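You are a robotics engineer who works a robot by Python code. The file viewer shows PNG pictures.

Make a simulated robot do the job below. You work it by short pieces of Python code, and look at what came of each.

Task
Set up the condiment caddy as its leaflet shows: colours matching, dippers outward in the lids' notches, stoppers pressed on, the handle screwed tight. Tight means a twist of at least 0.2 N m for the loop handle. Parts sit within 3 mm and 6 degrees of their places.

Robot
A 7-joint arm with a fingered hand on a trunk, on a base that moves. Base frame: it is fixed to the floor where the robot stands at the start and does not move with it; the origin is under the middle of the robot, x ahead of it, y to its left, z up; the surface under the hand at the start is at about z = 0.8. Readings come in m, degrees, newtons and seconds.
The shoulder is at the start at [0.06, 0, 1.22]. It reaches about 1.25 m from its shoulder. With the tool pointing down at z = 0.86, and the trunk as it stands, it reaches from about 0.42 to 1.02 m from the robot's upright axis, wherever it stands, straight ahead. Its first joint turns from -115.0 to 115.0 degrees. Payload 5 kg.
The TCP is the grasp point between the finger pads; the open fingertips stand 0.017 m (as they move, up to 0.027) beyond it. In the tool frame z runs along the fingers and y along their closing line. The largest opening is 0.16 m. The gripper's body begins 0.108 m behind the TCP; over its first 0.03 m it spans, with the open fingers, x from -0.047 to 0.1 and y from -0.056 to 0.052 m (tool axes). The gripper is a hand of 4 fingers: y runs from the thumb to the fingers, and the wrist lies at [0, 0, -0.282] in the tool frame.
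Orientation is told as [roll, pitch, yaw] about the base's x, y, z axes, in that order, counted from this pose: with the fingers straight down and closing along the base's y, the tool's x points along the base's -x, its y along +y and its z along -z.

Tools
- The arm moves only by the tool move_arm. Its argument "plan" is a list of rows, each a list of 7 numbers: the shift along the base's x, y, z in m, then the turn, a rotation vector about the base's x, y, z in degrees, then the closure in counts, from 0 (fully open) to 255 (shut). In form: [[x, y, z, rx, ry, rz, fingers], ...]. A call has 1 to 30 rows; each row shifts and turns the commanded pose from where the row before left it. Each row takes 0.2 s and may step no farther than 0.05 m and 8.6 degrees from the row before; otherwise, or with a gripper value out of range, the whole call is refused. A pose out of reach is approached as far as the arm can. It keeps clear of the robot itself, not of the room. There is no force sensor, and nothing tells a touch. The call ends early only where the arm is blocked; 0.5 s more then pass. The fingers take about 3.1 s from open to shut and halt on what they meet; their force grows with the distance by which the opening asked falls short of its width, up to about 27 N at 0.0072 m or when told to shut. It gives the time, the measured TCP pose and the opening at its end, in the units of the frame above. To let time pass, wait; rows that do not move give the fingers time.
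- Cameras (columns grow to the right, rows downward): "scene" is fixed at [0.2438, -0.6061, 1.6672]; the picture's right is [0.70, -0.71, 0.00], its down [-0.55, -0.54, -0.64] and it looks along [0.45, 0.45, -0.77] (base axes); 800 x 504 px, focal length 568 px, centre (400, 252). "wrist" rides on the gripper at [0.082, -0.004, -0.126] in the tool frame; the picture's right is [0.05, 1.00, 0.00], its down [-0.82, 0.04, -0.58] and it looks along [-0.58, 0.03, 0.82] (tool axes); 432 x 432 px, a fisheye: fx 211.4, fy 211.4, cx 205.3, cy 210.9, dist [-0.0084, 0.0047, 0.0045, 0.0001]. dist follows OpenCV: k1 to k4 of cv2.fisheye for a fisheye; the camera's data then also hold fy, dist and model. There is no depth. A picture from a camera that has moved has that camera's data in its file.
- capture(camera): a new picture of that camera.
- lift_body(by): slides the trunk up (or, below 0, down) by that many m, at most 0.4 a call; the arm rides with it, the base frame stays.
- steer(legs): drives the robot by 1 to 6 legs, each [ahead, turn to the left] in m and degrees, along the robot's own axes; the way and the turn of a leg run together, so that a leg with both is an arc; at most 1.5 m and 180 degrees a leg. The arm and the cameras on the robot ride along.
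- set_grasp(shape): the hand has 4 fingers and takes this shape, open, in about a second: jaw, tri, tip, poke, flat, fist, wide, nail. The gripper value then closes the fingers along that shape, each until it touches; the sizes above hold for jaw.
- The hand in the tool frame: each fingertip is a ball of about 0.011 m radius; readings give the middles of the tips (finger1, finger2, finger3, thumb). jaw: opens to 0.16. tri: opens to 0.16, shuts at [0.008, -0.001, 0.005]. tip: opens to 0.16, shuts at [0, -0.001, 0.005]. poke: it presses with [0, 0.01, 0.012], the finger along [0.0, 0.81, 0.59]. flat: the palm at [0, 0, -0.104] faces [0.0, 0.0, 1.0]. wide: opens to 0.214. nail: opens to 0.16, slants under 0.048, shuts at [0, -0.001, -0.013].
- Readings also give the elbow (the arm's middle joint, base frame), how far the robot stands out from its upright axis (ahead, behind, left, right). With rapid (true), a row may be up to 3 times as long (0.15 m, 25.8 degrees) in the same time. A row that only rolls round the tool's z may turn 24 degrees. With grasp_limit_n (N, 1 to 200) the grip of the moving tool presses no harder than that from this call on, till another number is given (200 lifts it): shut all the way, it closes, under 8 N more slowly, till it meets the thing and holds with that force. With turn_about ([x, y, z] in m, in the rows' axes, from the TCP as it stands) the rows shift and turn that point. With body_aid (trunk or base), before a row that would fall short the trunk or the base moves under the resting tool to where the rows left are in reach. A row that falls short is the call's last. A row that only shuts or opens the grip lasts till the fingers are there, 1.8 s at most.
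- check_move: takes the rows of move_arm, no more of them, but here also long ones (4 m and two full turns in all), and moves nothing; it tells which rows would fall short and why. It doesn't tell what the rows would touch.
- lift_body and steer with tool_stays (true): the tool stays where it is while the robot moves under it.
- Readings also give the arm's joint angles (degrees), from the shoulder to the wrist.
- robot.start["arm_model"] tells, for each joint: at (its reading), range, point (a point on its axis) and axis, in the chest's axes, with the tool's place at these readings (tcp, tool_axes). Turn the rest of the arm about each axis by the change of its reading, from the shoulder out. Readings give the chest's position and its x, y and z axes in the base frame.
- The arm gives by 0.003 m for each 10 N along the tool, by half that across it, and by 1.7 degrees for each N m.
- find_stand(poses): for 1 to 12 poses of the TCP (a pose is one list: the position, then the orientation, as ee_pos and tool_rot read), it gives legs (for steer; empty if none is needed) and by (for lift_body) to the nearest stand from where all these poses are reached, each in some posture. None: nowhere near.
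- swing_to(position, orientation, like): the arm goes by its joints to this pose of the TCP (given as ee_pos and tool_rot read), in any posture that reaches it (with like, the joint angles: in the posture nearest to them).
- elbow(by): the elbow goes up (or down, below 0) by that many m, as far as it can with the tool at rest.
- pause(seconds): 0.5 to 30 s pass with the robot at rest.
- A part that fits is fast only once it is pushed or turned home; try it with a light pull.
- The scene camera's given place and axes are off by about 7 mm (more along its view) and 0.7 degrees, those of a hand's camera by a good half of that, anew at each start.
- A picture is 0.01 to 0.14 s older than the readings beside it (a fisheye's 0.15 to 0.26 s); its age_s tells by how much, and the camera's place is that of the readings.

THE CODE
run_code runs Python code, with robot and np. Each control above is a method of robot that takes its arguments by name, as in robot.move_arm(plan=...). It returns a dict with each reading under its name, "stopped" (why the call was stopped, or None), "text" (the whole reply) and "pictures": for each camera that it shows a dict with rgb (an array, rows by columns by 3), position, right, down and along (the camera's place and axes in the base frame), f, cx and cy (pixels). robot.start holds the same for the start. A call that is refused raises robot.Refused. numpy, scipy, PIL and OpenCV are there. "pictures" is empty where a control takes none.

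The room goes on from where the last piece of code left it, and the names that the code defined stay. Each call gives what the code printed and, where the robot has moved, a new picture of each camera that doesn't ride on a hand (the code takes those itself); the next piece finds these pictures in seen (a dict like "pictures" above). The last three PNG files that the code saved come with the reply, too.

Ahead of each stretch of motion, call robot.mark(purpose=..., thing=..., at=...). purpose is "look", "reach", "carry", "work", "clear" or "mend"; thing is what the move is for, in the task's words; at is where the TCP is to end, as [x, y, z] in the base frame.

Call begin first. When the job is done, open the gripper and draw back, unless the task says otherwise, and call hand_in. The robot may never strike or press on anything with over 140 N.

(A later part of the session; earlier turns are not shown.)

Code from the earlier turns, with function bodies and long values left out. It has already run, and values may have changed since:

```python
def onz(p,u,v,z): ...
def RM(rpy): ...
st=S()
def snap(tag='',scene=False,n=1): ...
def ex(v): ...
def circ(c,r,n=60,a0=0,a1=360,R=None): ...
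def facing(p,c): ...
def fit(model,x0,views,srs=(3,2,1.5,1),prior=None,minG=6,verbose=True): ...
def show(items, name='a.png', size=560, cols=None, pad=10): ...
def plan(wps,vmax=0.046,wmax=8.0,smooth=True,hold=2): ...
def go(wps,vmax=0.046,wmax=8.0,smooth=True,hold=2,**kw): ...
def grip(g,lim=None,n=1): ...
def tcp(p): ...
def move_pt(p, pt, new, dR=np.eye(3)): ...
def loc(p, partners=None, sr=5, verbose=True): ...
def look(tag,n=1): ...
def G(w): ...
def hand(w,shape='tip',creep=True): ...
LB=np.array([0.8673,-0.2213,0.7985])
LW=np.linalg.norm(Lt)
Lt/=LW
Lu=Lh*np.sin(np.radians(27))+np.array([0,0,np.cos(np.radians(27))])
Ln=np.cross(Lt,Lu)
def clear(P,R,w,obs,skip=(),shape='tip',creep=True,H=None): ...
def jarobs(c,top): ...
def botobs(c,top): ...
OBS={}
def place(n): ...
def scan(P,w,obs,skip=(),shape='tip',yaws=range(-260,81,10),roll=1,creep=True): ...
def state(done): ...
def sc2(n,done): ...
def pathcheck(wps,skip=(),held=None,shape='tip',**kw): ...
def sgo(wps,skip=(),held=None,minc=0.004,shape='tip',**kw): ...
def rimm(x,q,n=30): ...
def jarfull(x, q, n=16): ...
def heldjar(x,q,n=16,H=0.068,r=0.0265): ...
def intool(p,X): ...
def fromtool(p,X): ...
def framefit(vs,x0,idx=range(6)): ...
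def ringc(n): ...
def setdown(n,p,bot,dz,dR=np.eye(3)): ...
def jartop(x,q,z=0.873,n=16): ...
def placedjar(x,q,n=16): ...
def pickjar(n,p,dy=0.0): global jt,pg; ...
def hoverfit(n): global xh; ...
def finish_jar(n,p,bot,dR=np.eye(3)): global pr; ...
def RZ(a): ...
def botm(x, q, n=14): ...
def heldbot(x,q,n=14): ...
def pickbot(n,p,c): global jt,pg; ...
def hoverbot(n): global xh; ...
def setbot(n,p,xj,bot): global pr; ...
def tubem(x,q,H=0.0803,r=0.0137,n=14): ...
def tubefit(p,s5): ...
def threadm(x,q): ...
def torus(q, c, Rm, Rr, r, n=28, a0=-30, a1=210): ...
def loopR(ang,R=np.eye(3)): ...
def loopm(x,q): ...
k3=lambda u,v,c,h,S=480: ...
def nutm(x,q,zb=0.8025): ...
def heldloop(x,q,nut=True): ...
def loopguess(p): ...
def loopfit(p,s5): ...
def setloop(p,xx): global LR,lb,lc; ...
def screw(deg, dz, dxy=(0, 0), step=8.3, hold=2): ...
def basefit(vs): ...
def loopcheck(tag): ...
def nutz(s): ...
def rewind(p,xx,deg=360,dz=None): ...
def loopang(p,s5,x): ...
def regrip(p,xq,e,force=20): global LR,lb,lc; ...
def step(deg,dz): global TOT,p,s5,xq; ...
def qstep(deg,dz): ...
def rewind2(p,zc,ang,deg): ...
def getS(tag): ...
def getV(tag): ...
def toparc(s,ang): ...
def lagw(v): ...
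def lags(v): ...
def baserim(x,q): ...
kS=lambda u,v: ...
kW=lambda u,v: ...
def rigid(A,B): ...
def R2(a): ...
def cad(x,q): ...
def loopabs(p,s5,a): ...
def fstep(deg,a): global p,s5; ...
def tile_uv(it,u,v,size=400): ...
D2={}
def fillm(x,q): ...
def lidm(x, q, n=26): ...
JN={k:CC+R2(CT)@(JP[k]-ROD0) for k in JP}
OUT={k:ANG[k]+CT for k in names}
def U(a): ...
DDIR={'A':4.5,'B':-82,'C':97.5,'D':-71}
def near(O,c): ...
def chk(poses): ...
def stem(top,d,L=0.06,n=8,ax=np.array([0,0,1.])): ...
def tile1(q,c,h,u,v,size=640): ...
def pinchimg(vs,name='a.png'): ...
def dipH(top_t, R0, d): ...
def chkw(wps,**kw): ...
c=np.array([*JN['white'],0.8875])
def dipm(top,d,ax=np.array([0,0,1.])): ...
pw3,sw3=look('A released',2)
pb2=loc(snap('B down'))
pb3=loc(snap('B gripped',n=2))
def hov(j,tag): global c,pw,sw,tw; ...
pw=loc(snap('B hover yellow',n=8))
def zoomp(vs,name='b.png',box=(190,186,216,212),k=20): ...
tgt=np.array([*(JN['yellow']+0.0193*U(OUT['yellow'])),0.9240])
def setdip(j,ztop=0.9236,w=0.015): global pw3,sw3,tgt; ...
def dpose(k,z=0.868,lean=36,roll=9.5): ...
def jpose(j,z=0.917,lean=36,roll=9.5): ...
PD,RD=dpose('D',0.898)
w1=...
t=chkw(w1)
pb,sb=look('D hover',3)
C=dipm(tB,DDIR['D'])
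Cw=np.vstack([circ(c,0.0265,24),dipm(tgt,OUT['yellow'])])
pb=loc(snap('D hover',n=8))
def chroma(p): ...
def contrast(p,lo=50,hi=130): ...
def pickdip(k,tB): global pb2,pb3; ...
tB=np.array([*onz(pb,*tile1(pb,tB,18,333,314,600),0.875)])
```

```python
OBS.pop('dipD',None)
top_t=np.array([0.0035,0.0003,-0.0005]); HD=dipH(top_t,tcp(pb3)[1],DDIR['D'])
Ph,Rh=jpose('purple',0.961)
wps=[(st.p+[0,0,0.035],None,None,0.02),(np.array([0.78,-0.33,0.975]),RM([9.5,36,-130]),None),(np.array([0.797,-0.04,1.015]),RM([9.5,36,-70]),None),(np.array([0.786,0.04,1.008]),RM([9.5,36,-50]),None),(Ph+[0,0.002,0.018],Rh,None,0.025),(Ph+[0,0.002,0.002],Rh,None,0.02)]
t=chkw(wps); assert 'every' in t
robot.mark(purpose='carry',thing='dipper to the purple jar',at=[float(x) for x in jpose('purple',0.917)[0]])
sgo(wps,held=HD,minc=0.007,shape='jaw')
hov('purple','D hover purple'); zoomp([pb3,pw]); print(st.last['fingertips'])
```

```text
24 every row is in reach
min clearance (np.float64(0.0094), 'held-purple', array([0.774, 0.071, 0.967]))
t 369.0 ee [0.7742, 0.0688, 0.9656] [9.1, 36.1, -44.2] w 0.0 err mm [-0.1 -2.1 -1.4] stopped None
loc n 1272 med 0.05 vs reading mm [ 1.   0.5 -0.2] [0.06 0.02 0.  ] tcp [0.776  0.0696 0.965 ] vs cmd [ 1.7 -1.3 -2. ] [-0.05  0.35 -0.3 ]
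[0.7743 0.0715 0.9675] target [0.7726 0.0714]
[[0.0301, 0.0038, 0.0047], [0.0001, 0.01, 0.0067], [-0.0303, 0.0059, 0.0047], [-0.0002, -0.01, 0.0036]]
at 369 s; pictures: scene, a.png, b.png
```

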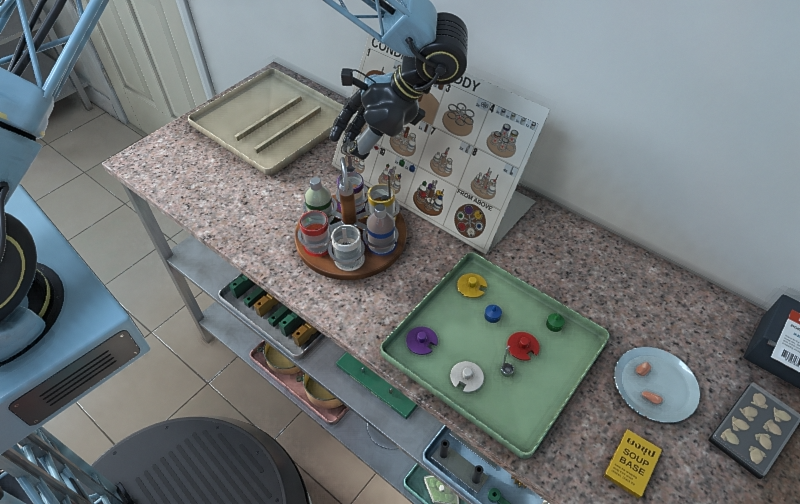

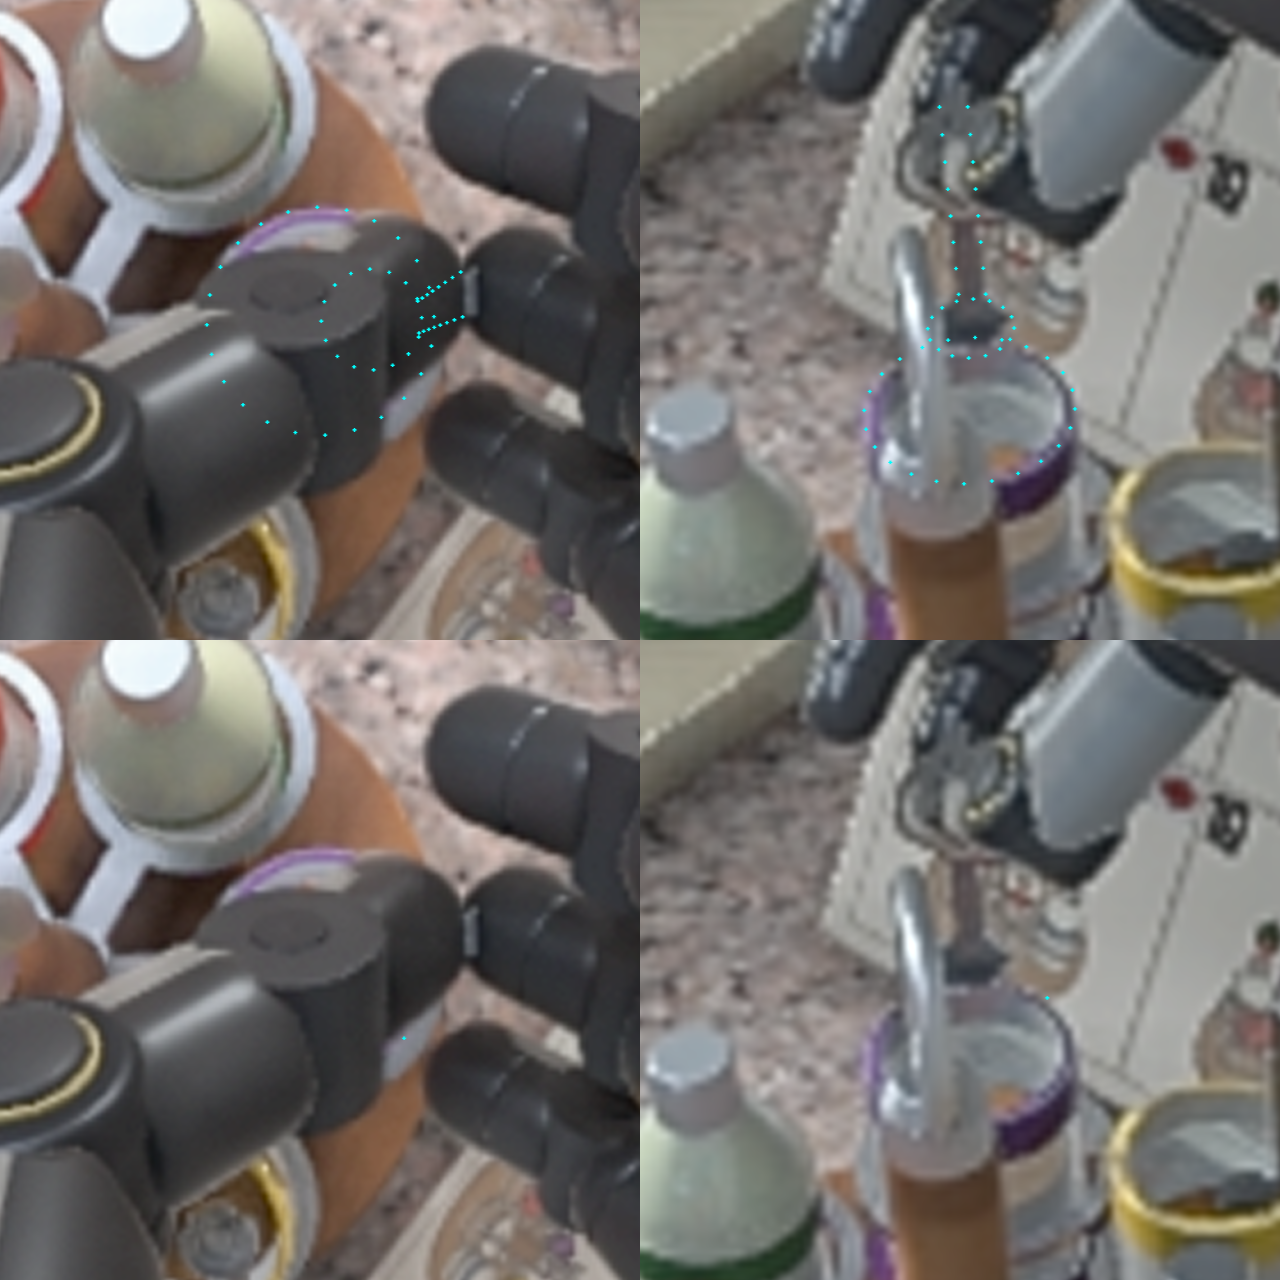

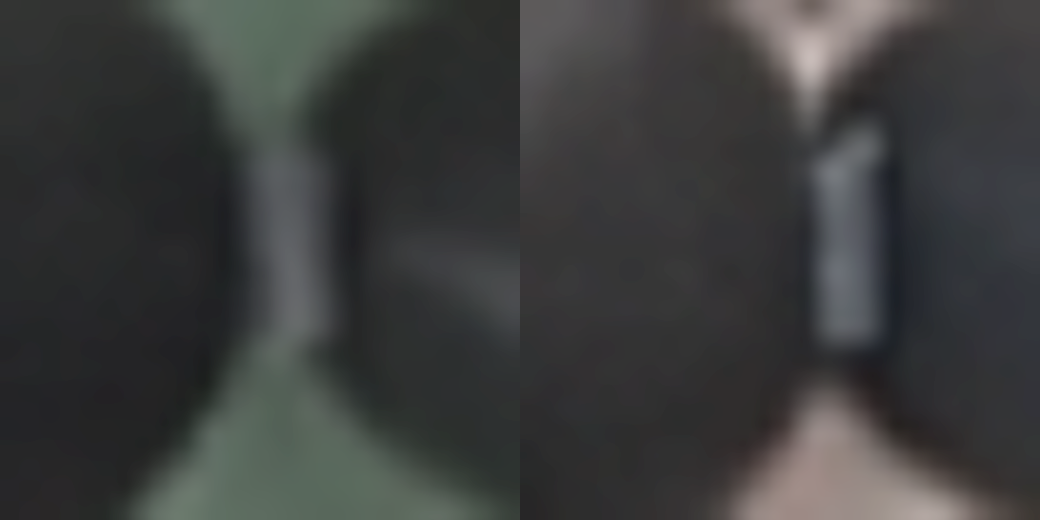

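```python
def rimm(x,q,n=40): return circ([x[0],x[1],x[2]],0.0265,n,facing(q,x[:2])+95,facing(q,x[:2])+265)
vs=[getV('B hover yellow'),getV('B low yellow')]
x=fit(placedjar,[*JN['purple'],0.8872],vs+[pw,sb],srs=(2,1.5,1),prior=[0.003,0.003,0.0005]); print(((x[:2]-JN['purple'])*1e3).round(1))
if np.abs(x[:2]-JN['purple']).max()<0.0015: JN['purple']=(JN['purple']+x[:2])/2
top_t=np.array([0.0035,0.0011,-0.0005]); tw=fromtool(pw,top_t)
tgt=np.array([*(JN['purple']+0.0193*U(OUT['purple'])),0.9236])
P,R=move_pt(pw,tw,tgt); print(P-st.p)
wps=[(P+[0,0,0.036],R,None,0.012),(P+[0,0,0.004],R,None,0.012)]
sgo(wps,shape='jaw',minc=0.004)
hov('purple','D low purple'); zoomp([getV('D hover purple'),pw]); print(st.last['fingertips'])
```

```text
fit [0.7586 0.0584 0.8846] n ['31/32', '30/32', '11/32', '26/32'] med 0.31
[-0.4  0.7]
[-0.0025 -0.0003 -0.044 ]
min clearance (np.float64(0.0061), 'thumb-loop', array([0.772, 0.071, 0.948]))
t 370.7 ee [0.7727, 0.0695, 0.9265] [9.1, 36.1, -44.2] w 0.0 err mm [ 0.9 -1.1 -0.5] stopped None
loc n 1101 med 0.05 vs reading mm [-0.1 -0.6 -0.7] [ 0.1   0.06 -0.03] tcp [0.7733 0.0687 0.9255] vs cmd [ 1.5 -1.9 -1.5] [-0.06  0.38 -0.3 ]
[0.7722 0.0712 0.9281] target [0.7724 0.0717]
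[[0.0301, 0.0038, 0.0047], [0.0001, 0.01, 0.0067], [-0.0303, 0.0059, 0.0047], [0.0, -0.0102, 0.0051]]
at 371 s; pictures: scene, a.png, b.png
```

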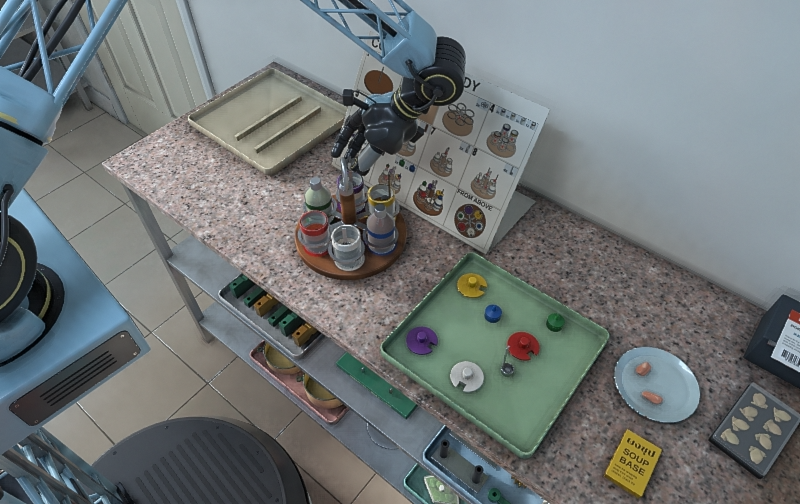

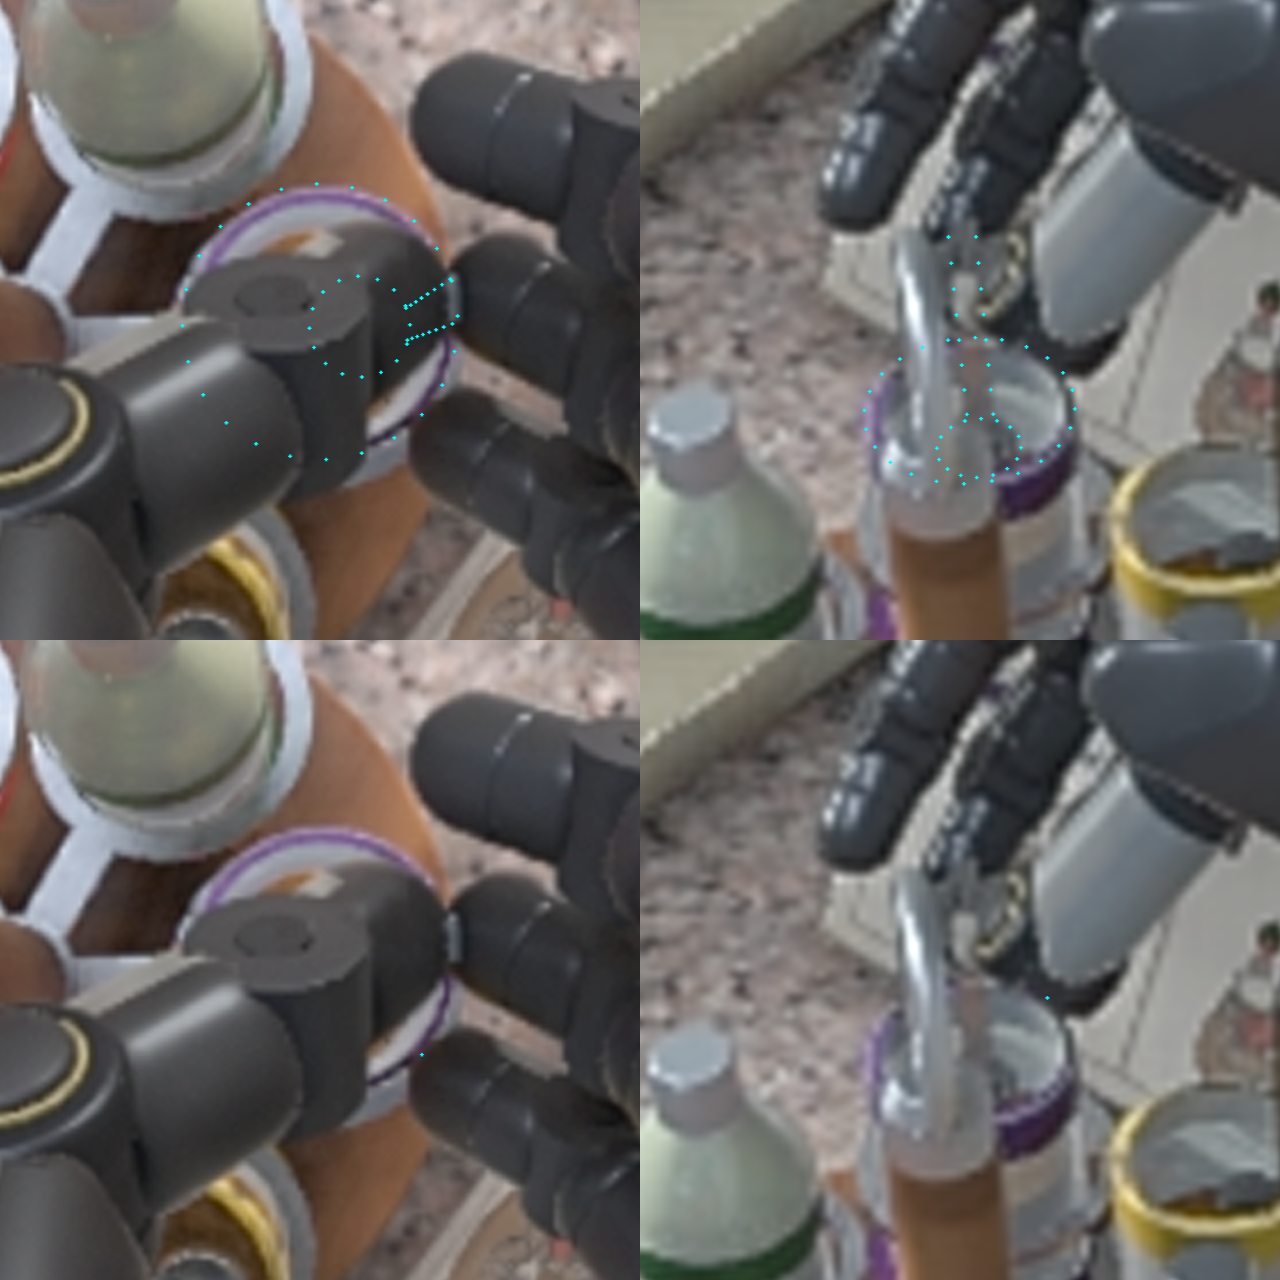

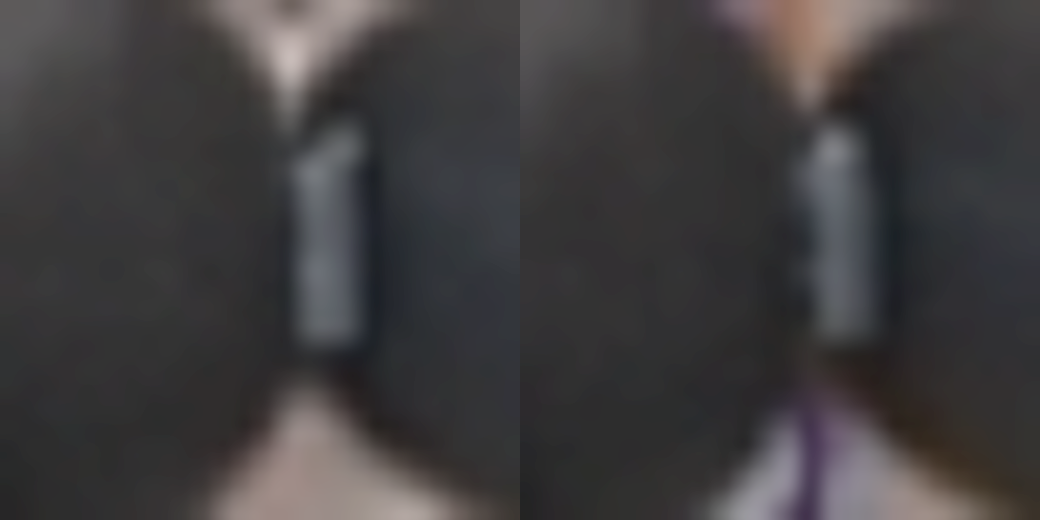

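```python
setdip('purple',w=0.014)
```

```text
[ 0.0002  0.0006 -0.0045]
t 371.6 ee [0.7738, 0.0711, 0.9217] [9.1, 36.1, -44.2] w 0.0 err mm [ 1.8 -0.1 -0.8] stopped None
loc n 1097 med 0.05 vs reading mm [-0.5 -0.3 -0.3] [ 0.06  0.05 -0.05] tcp [0.7734 0.0705 0.9218] vs cmd [ 1.4 -0.7 -0.7] [-0.08  0.34 -0.33]
top err mm [-0.1  1.2  0.8]
t 373.8 ee [0.7716, 0.0689, 0.9223] [9.1, 36.1, -44.2] w 0.013 err mm [-0.4 -2.3 -0.2] stopped None
[[0.0305, 0.0174, 0.0061], [0.0006, 0.0176, 0.0075], [-0.0308, 0.0172, 0.0059], [0.0001, -0.0188, 0.0042]]
loc n 1094 med 0.05 vs reading mm [ 0.9  0.7 -1.5] [ 0.08  0.08 -0.03] tcp [0.7732 0.0697 0.9202] vs cmd [ 1.2 -1.5 -2.3] [-0.08  0.35 -0.34]
at 374 s; pictures: scene, a.png
```

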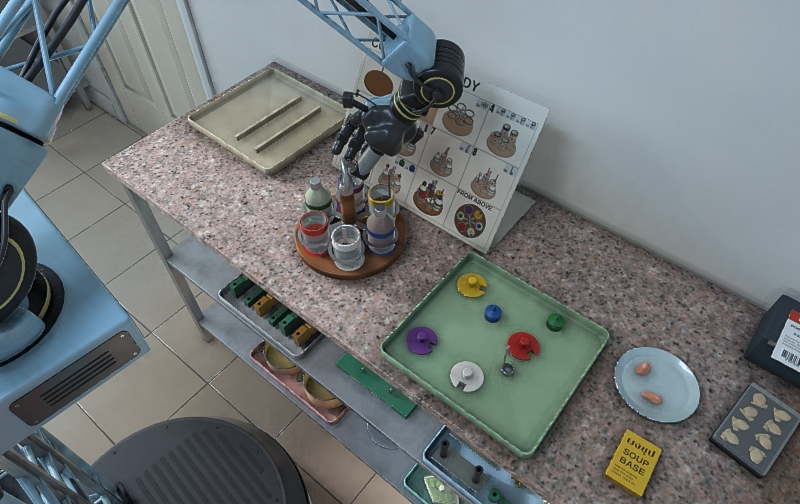

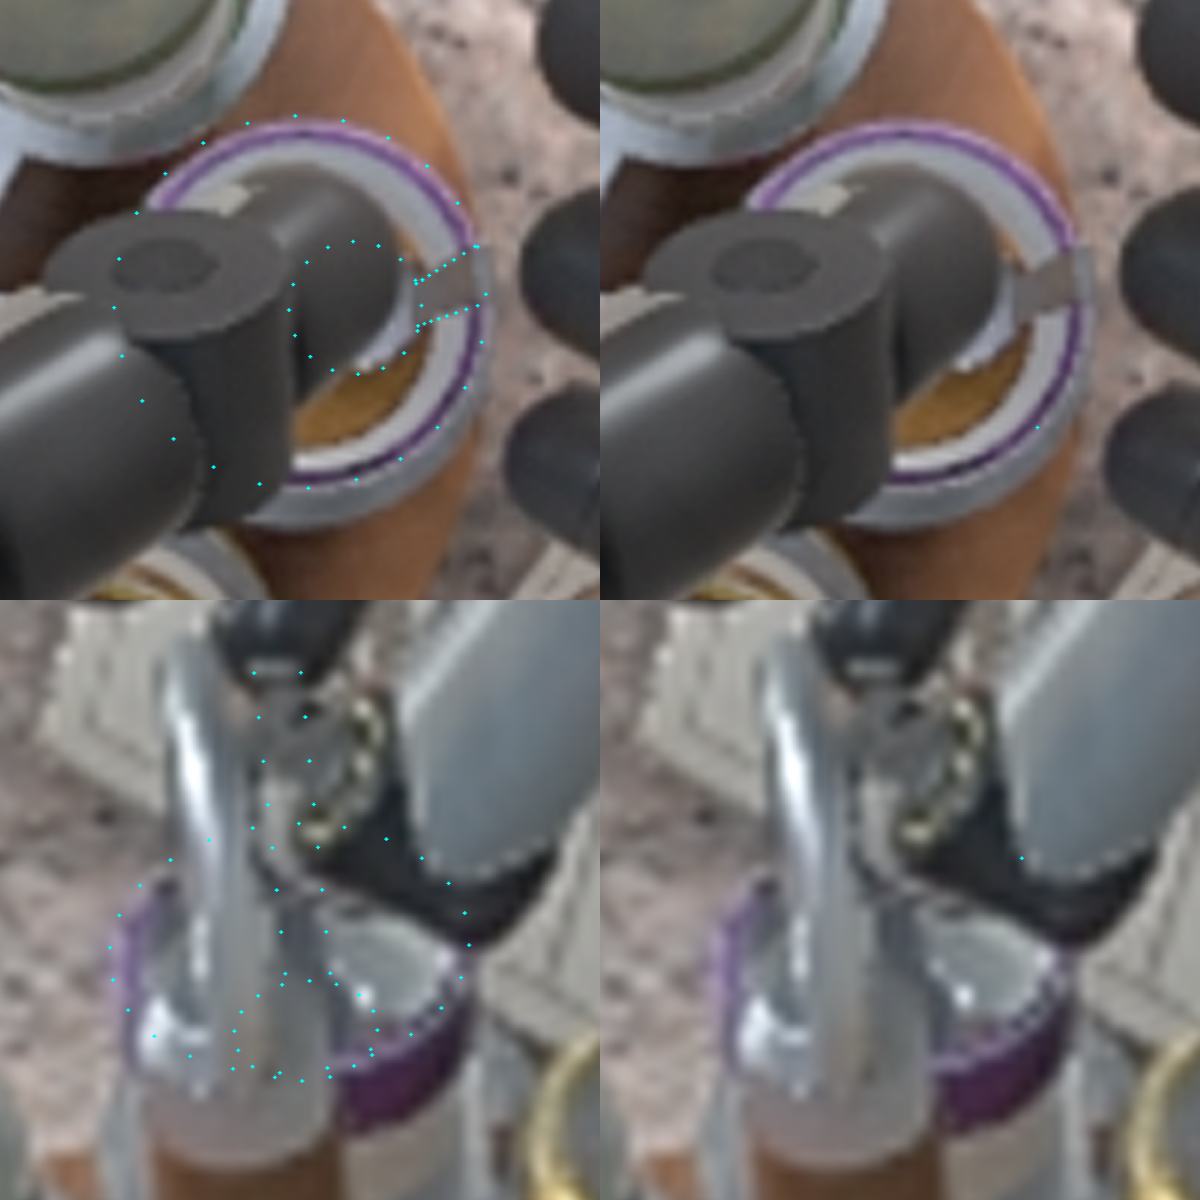

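```python
print('wall',onz(sw3,530,190,0.798),onz(sw3,760,297,0.798)); print('leaflet',LB,LB+LW*Lt,LB+0.31*Lu,LB+LW*Lt+0.31*Lu)
WALL=1.0
def wristclear(wps):
    rows,*_=plan(wps); p=st.p.copy(); R=st.R.copy(); best=(1,None); xm=0
    S=np.array([[0,0,-0.18,0.05],[0,0,-0.22,0.05],[0,0,-0.282,0.07]])
    for r in rows:
        p=p+r[:3]; R=ex(np.radians(r[3:6]))@R; X=p+S[:,:3]@R.T
        D=X-LB; u=D@Lt; v=D@Lu; d=(np.sqrt((D@Ln)**2+(u-np.clip(u,0,LW))**2+(v-np.clip(v,0,0.31))**2)-S[:,3]).min()
        if d<best[0]: best=(round(d,3),p.round(3))
        xm=max(xm,(X[:,0]+S[:,3]).max())
    print('wrist-leaflet',best,'max x',round(xm,3))
PC,RC=dpose('C',0.898)
w1=[(st.p+[0,0,0.028],None,None,0.02),(st.p+[0.006,-0.008,0.06],RM([9.5,36,-44]),None),(np.array([0.775,-0.03,1.01]),RM([9.5,32,-42]),G(0.016)),(np.array([0.70,-0.33,0.95]),RM([9.5,35,0]),None),(PC+[-0.001,0.002,0.001],RC,None,0.03)]
chkw(w1); pathcheck(w1,skip=('dip purple',),shape='jaw'); wristclear(w1); wristclear([(st.p+[0,0,0.001],None,None)])
Ph,Rh=jpose('red',0.961); chk([(w[0],w[1] if w[1] is not None else st.R) for w in w1]+[dpose('C',0.868),(np.array([0.62,-0.15,0.99]),RM([9.5,36,45])),(Ph,Rh),jpose('red',0.917)])
```

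```text
wall [ 1.0724 -0.1749  0.798 ] [ 1.1431 -0.6526  0.798 ]
leaflet [ 0.8673 -0.2213  0.7985] [0.8268 0.2005 0.7985] [ 1.0074 -0.2078  1.0747] [0.9669 0.214  1.0747]
20 every row is in reach
min clearance (np.float64(0.0059), 'thumb-loop', array([0.772, 0.071, 0.936]))
wrist-leaflet (np.float64(0.086), array([0.772, 0.071, 0.926])) max x 0.935
wrist-leaflet (np.float64(0.084), array([0.772, 0.071, 0.923])) max x 0.928
every row is in reach
at 374 s; pictures: scene
```

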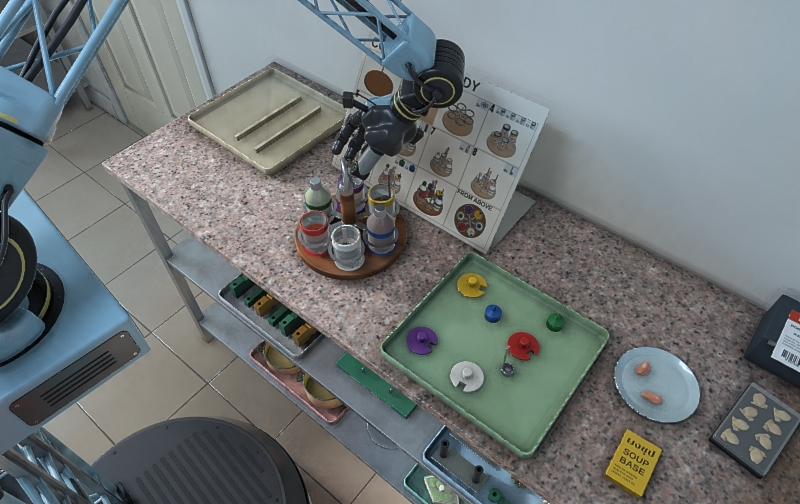

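```python
robot.mark(purpose='reach',thing='dipper',at=[float(x) for x in dpose('C',0.868)[0]])
w1[-1]=(PC+[-0.0015,0.002,0.001],RC,None,0.03)
sgo(w1,skip=('dip purple',),shape='jaw')
pb,sb=look('C hover',6)
tB=D2['C'][0].copy(); tB[2]=0.875; C=dipm(tB,DDIR['C'])
Cw=np.vstack([circ(c,0.0265,24),dipm(tgt,OUT['purple'])])
show([(pb,C,tB,22),(chroma(pb),C,tB,22),(sb,Cw,c+[0,0,0.005],28),(sb,Cw[:1],c+[0,0,0.005],28)],'a.png',600)
```

```text
min clearance (np.float64(0.0059), 'thumb-loop', array([0.772, 0.071, 0.936]))
t 377.9 ee [0.6852, -0.4001, 0.9028] [9.4, 36.1, 8.5] w 0.0152 err mm [-1.2 -0.8 -0.2] stopped None
loc n 260 med 0.04 vs reading mm [ 0.2 -1.  -0.4] [-0.1   0.   -0.13] tcp [ 0.6868 -0.4008  0.9015] vs cmd [ 0.4 -1.4 -1.5] [-0.21  0.1  -0.26]
at 378 s; pictures: scene, a.png
```

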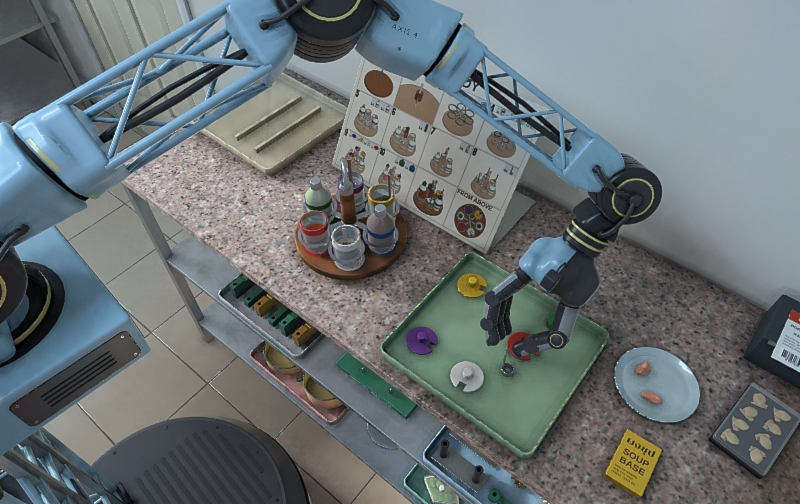

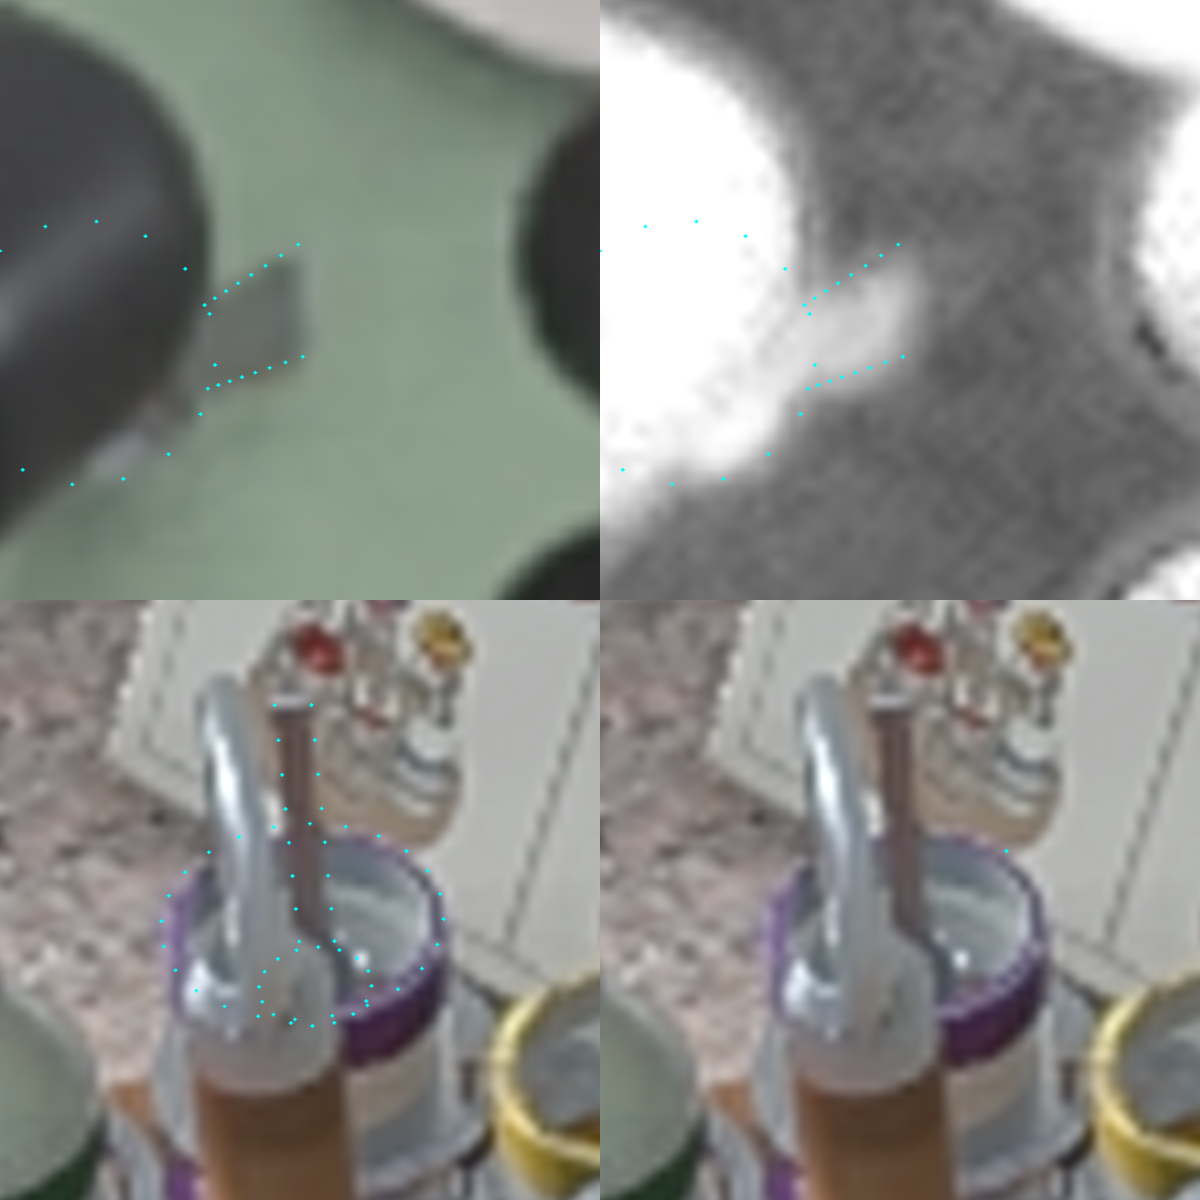

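```python
tB=np.array([*onz(pb,*tile1(pb,tB,22,291,313,600),0.875)]); print(tB)
pickdip('C',tB)
```

```text
[ 0.6857 -0.4016  0.875 ]
[ 0.0019 -0.0007 -0.0294]
t 379.4 ee [0.6884, -0.4007, 0.8727] [9.4, 36.1, 8.4] w 0.0152 err mm [ 0.1 -0.7 -0.9] stopped None
loc n 247 med 0.05 vs reading mm [-0.4 -1.3 -1.1] [ 0.01  0.1  -0.02] tcp [ 0.6887 -0.4013  0.8718] vs cmd [ 0.4 -1.2 -1.8] [-0.09  0.15 -0.19]
[ 0.6857 -0.4015  0.8677] [ 0.0043  0.0002 -0.0008]
t 380.7 ee [0.6885, -0.4007, 0.8727] [9.3, 36.0, 8.4] w 0.0 err mm [ 0.2 -0.7 -0.9] stopped None
[[0.0295, 0.0091, 0.0044], [-0.0001, 0.0093, 0.0076], [-0.0302, 0.0066, 0.006], [-0.0004, -0.0114, 0.0046]]
loc n 262 med 0.06 vs reading mm [-0.5 -1.1 -0.7] [ 0.01  0.1  -0.04] tcp [ 0.6888 -0.4012  0.8722] vs cmd [ 0.5 -1.2 -1.3] [-0.12  0.08 -0.16]
[ 0.0041  0.     -0.0004]
at 381 s; pictures: scene, a.png, b.png
```

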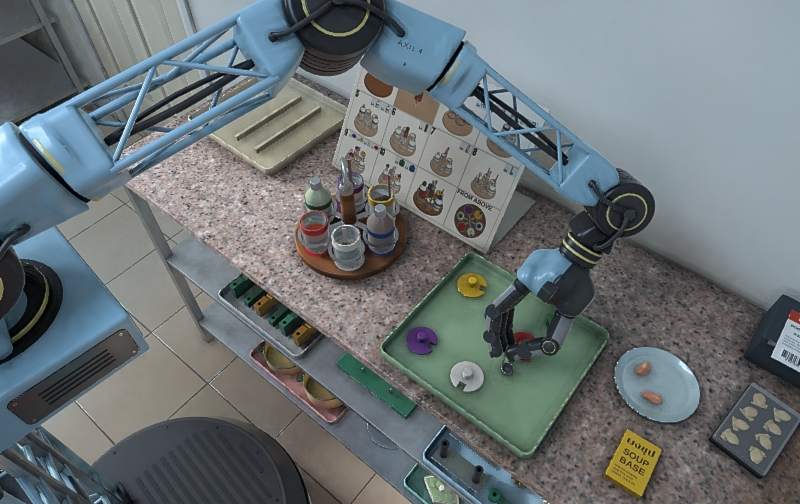

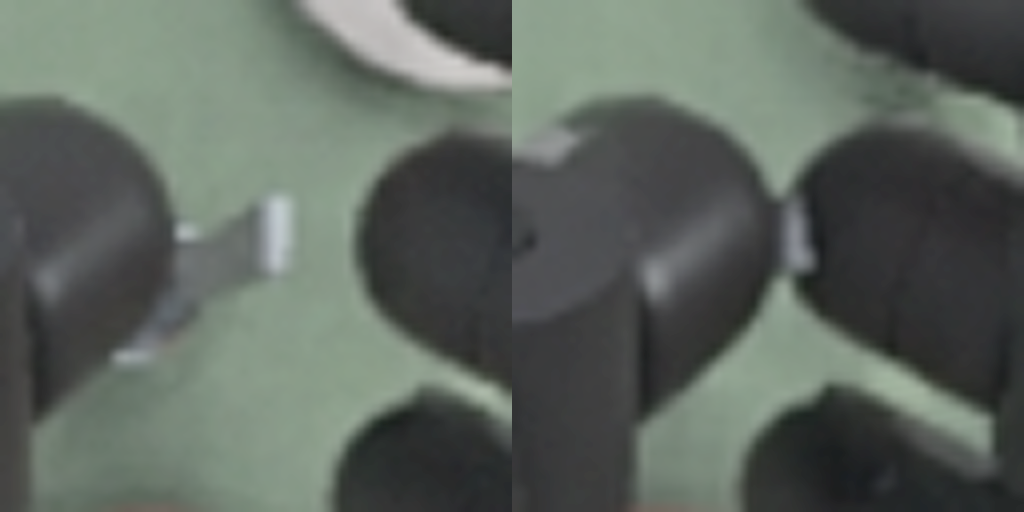

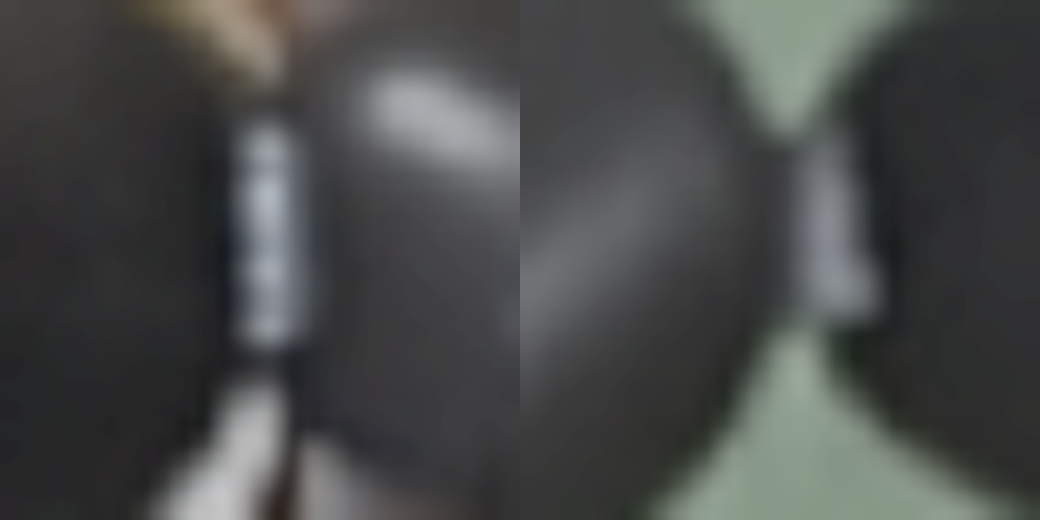

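```python
OBS.pop('dipC',None)
top_t=np.array([0.0043,0.0011,-0.0006]); HD=dipH(top_t,tcp(pb3)[1],DDIR['C'])
Ph,Rh=jpose('red',0.961)
wps=[(st.p+[0,0,0.035],None,None,0.02),(np.array([0.645,-0.28,0.96]),RM([9.5,36,28]),None),(np.array([0.595,-0.06,0.985]),RM([9.5,36,66]),None),(Ph+[0,0.001,0.002],Rh,None,0.03)]
t=chkw(wps); assert 'every' in t
robot.mark(purpose='carry',thing='dipper to the red jar',at=[float(x) for x in jpose('red',0.917)[0]])
sgo(wps,held=HD,minc=0.007,shape='jaw')
hov('red','C hover red'); zoomp([pb3,pw]); print(st.last['fingertips'])
```

```text
18 every row is in reach
min clearance (np.float64(0.0043), 'thumb-loop', array([ 0.61 , -0.001,  0.974]))
Traceback (most recent call last):
  File "code130", line 7, in <module>
    sgo(wps,held=HD,minc=0.007,shape='jaw')
    ~~~^^^^^^^^^^^^^^^^^^^^^^^^^^^^^^^^^^^^
  File "code42", line 14, in sgo
    assert pathcheck(wps,skip,held,shape)>minc
           ^^^^^^^^^^^^^^^^^^^^^^^^^^^^^^^^^^^
AssertionError
at 381 s; pictures: scene
```

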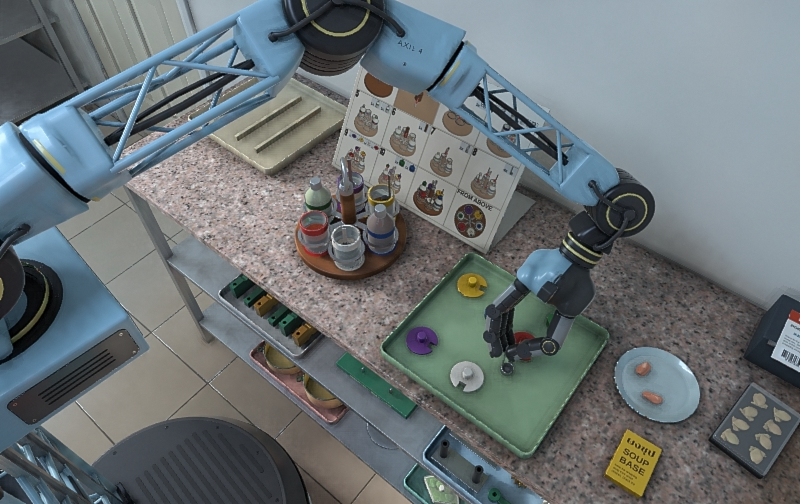

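```python
wps=[(st.p+[0,0,0.035],None,None,0.02),(np.array([0.64,-0.28,0.96]),RM([9.5,36,28]),None),(np.array([0.58,-0.06,0.98]),RM([9.5,36,68]),None),(np.array([0.592,0.02,0.977]),Rh,None,0.035),(Ph+[0,0.001,0.002],Rh,None,0.02)]
t=chkw(wps); assert 'every' in t
sgo(wps,held=HD,minc=0.007,shape='jaw')
hov('red','C hover red'); zoomp([pb3,pw]); print(st.last['fingertips'])
```

```text
20 every row is in reach
min clearance (np.float64(0.0101), 'held-red', array([0.62 , 0.034, 0.967]))
t 384.9 ee [0.6192, 0.0346, 0.9685] [9.7, 36.1, 76.2] w 0.0 err mm [-0.4  0.5  1.5] stopped None
loc n 637 med 0.06 vs reading mm [-1.2 -0.3 -0.2] [ 0.08  0.01 -0.08] tcp [0.6179 0.0339 0.9666] vs cmd [-1.6 -0.2 -0.4] [-0.03  0.15 -0.25]
[0.6163 0.0312 0.9698] target [0.6183 0.0304]
[[0.0292, 0.0069, 0.0045], [0.0003, 0.011, 0.0065], [-0.0305, 0.0049, 0.0052], [-0.0003, -0.0091, 0.004]]
at 385 s; pictures: scene, a.png, b.png
```

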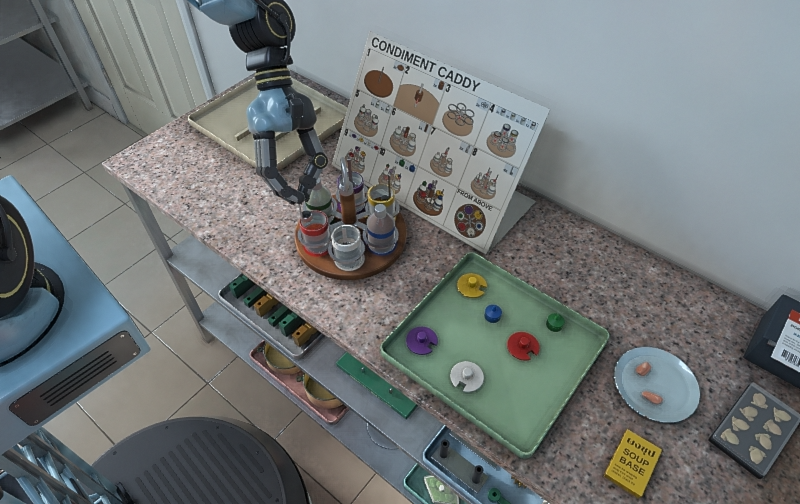

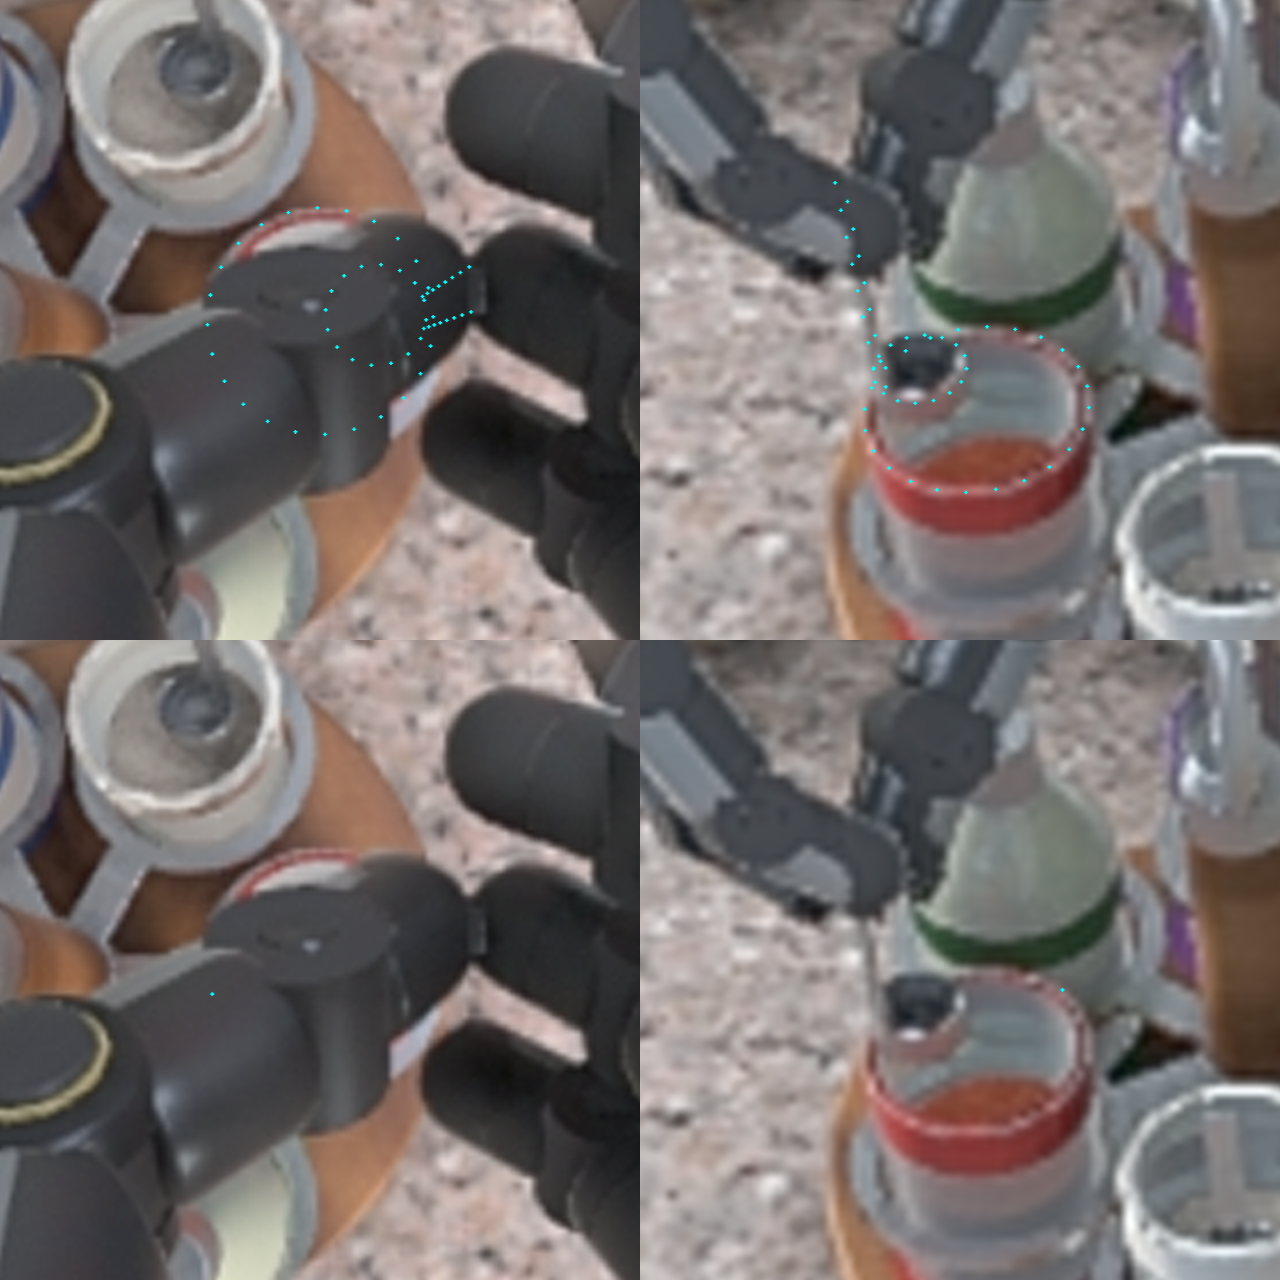

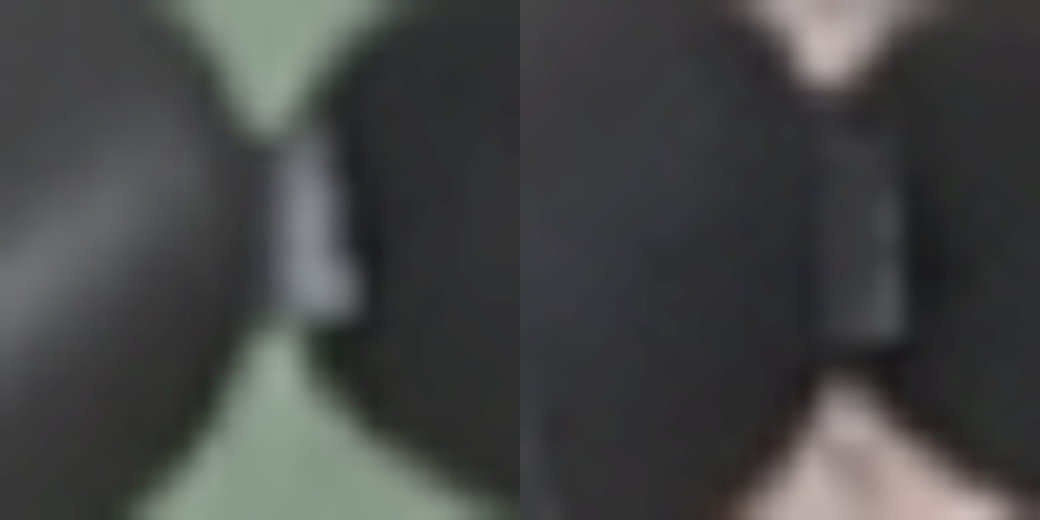

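```python
top_t=np.array([0.0043,0.0019,-0.0006]); tw=fromtool(pw,top_t)
JN['red']=JN['red']+[0.0003,0.0002]
tgt=np.array([*(JN['red']+0.0193*U(OUT['red'])),0.9236])
P,R=move_pt(pw,tw,tgt); print(P-st.p)
wps=[(P+[0,0,0.038],R,None,0.012),(P+[0,0,0.004],R,None,0.012)]
sgo(wps,shape='jaw',minc=0.004)
hov('red','C low red'); zoomp([getV('C hover red'),pw]); print(st.last['fingertips'])
```

```text
[ 0.0031 -0.0008 -0.0463]
min clearance (np.float64(0.0094), 'spare-red', array([0.623, 0.033, 0.925]))
t 386.6 ee [0.6234, 0.0337, 0.9227] [9.0, 36.0, 75.8] w 0.0 err mm [ 0.8  0.4 -2. ] stopped None
loc n 479 med 0.05 vs reading mm [-0.8 -0.7  0. ] [-0.01 -0.01  0.01] tcp [0.6222 0.0333 0.9228] vs cmd [-0.4  0.  -1.9] [-0.18 -0.45 -0.21]
[0.6198 0.0309 0.9261] target [0.6186 0.0306]
[[0.0292, 0.0069, 0.0045], [-0.0001, 0.0109, 0.0067], [-0.0305, 0.0049, 0.0052], [-0.0003, -0.0091, 0.004]]
at 387 s; pictures: scene, a.png, b.png
```

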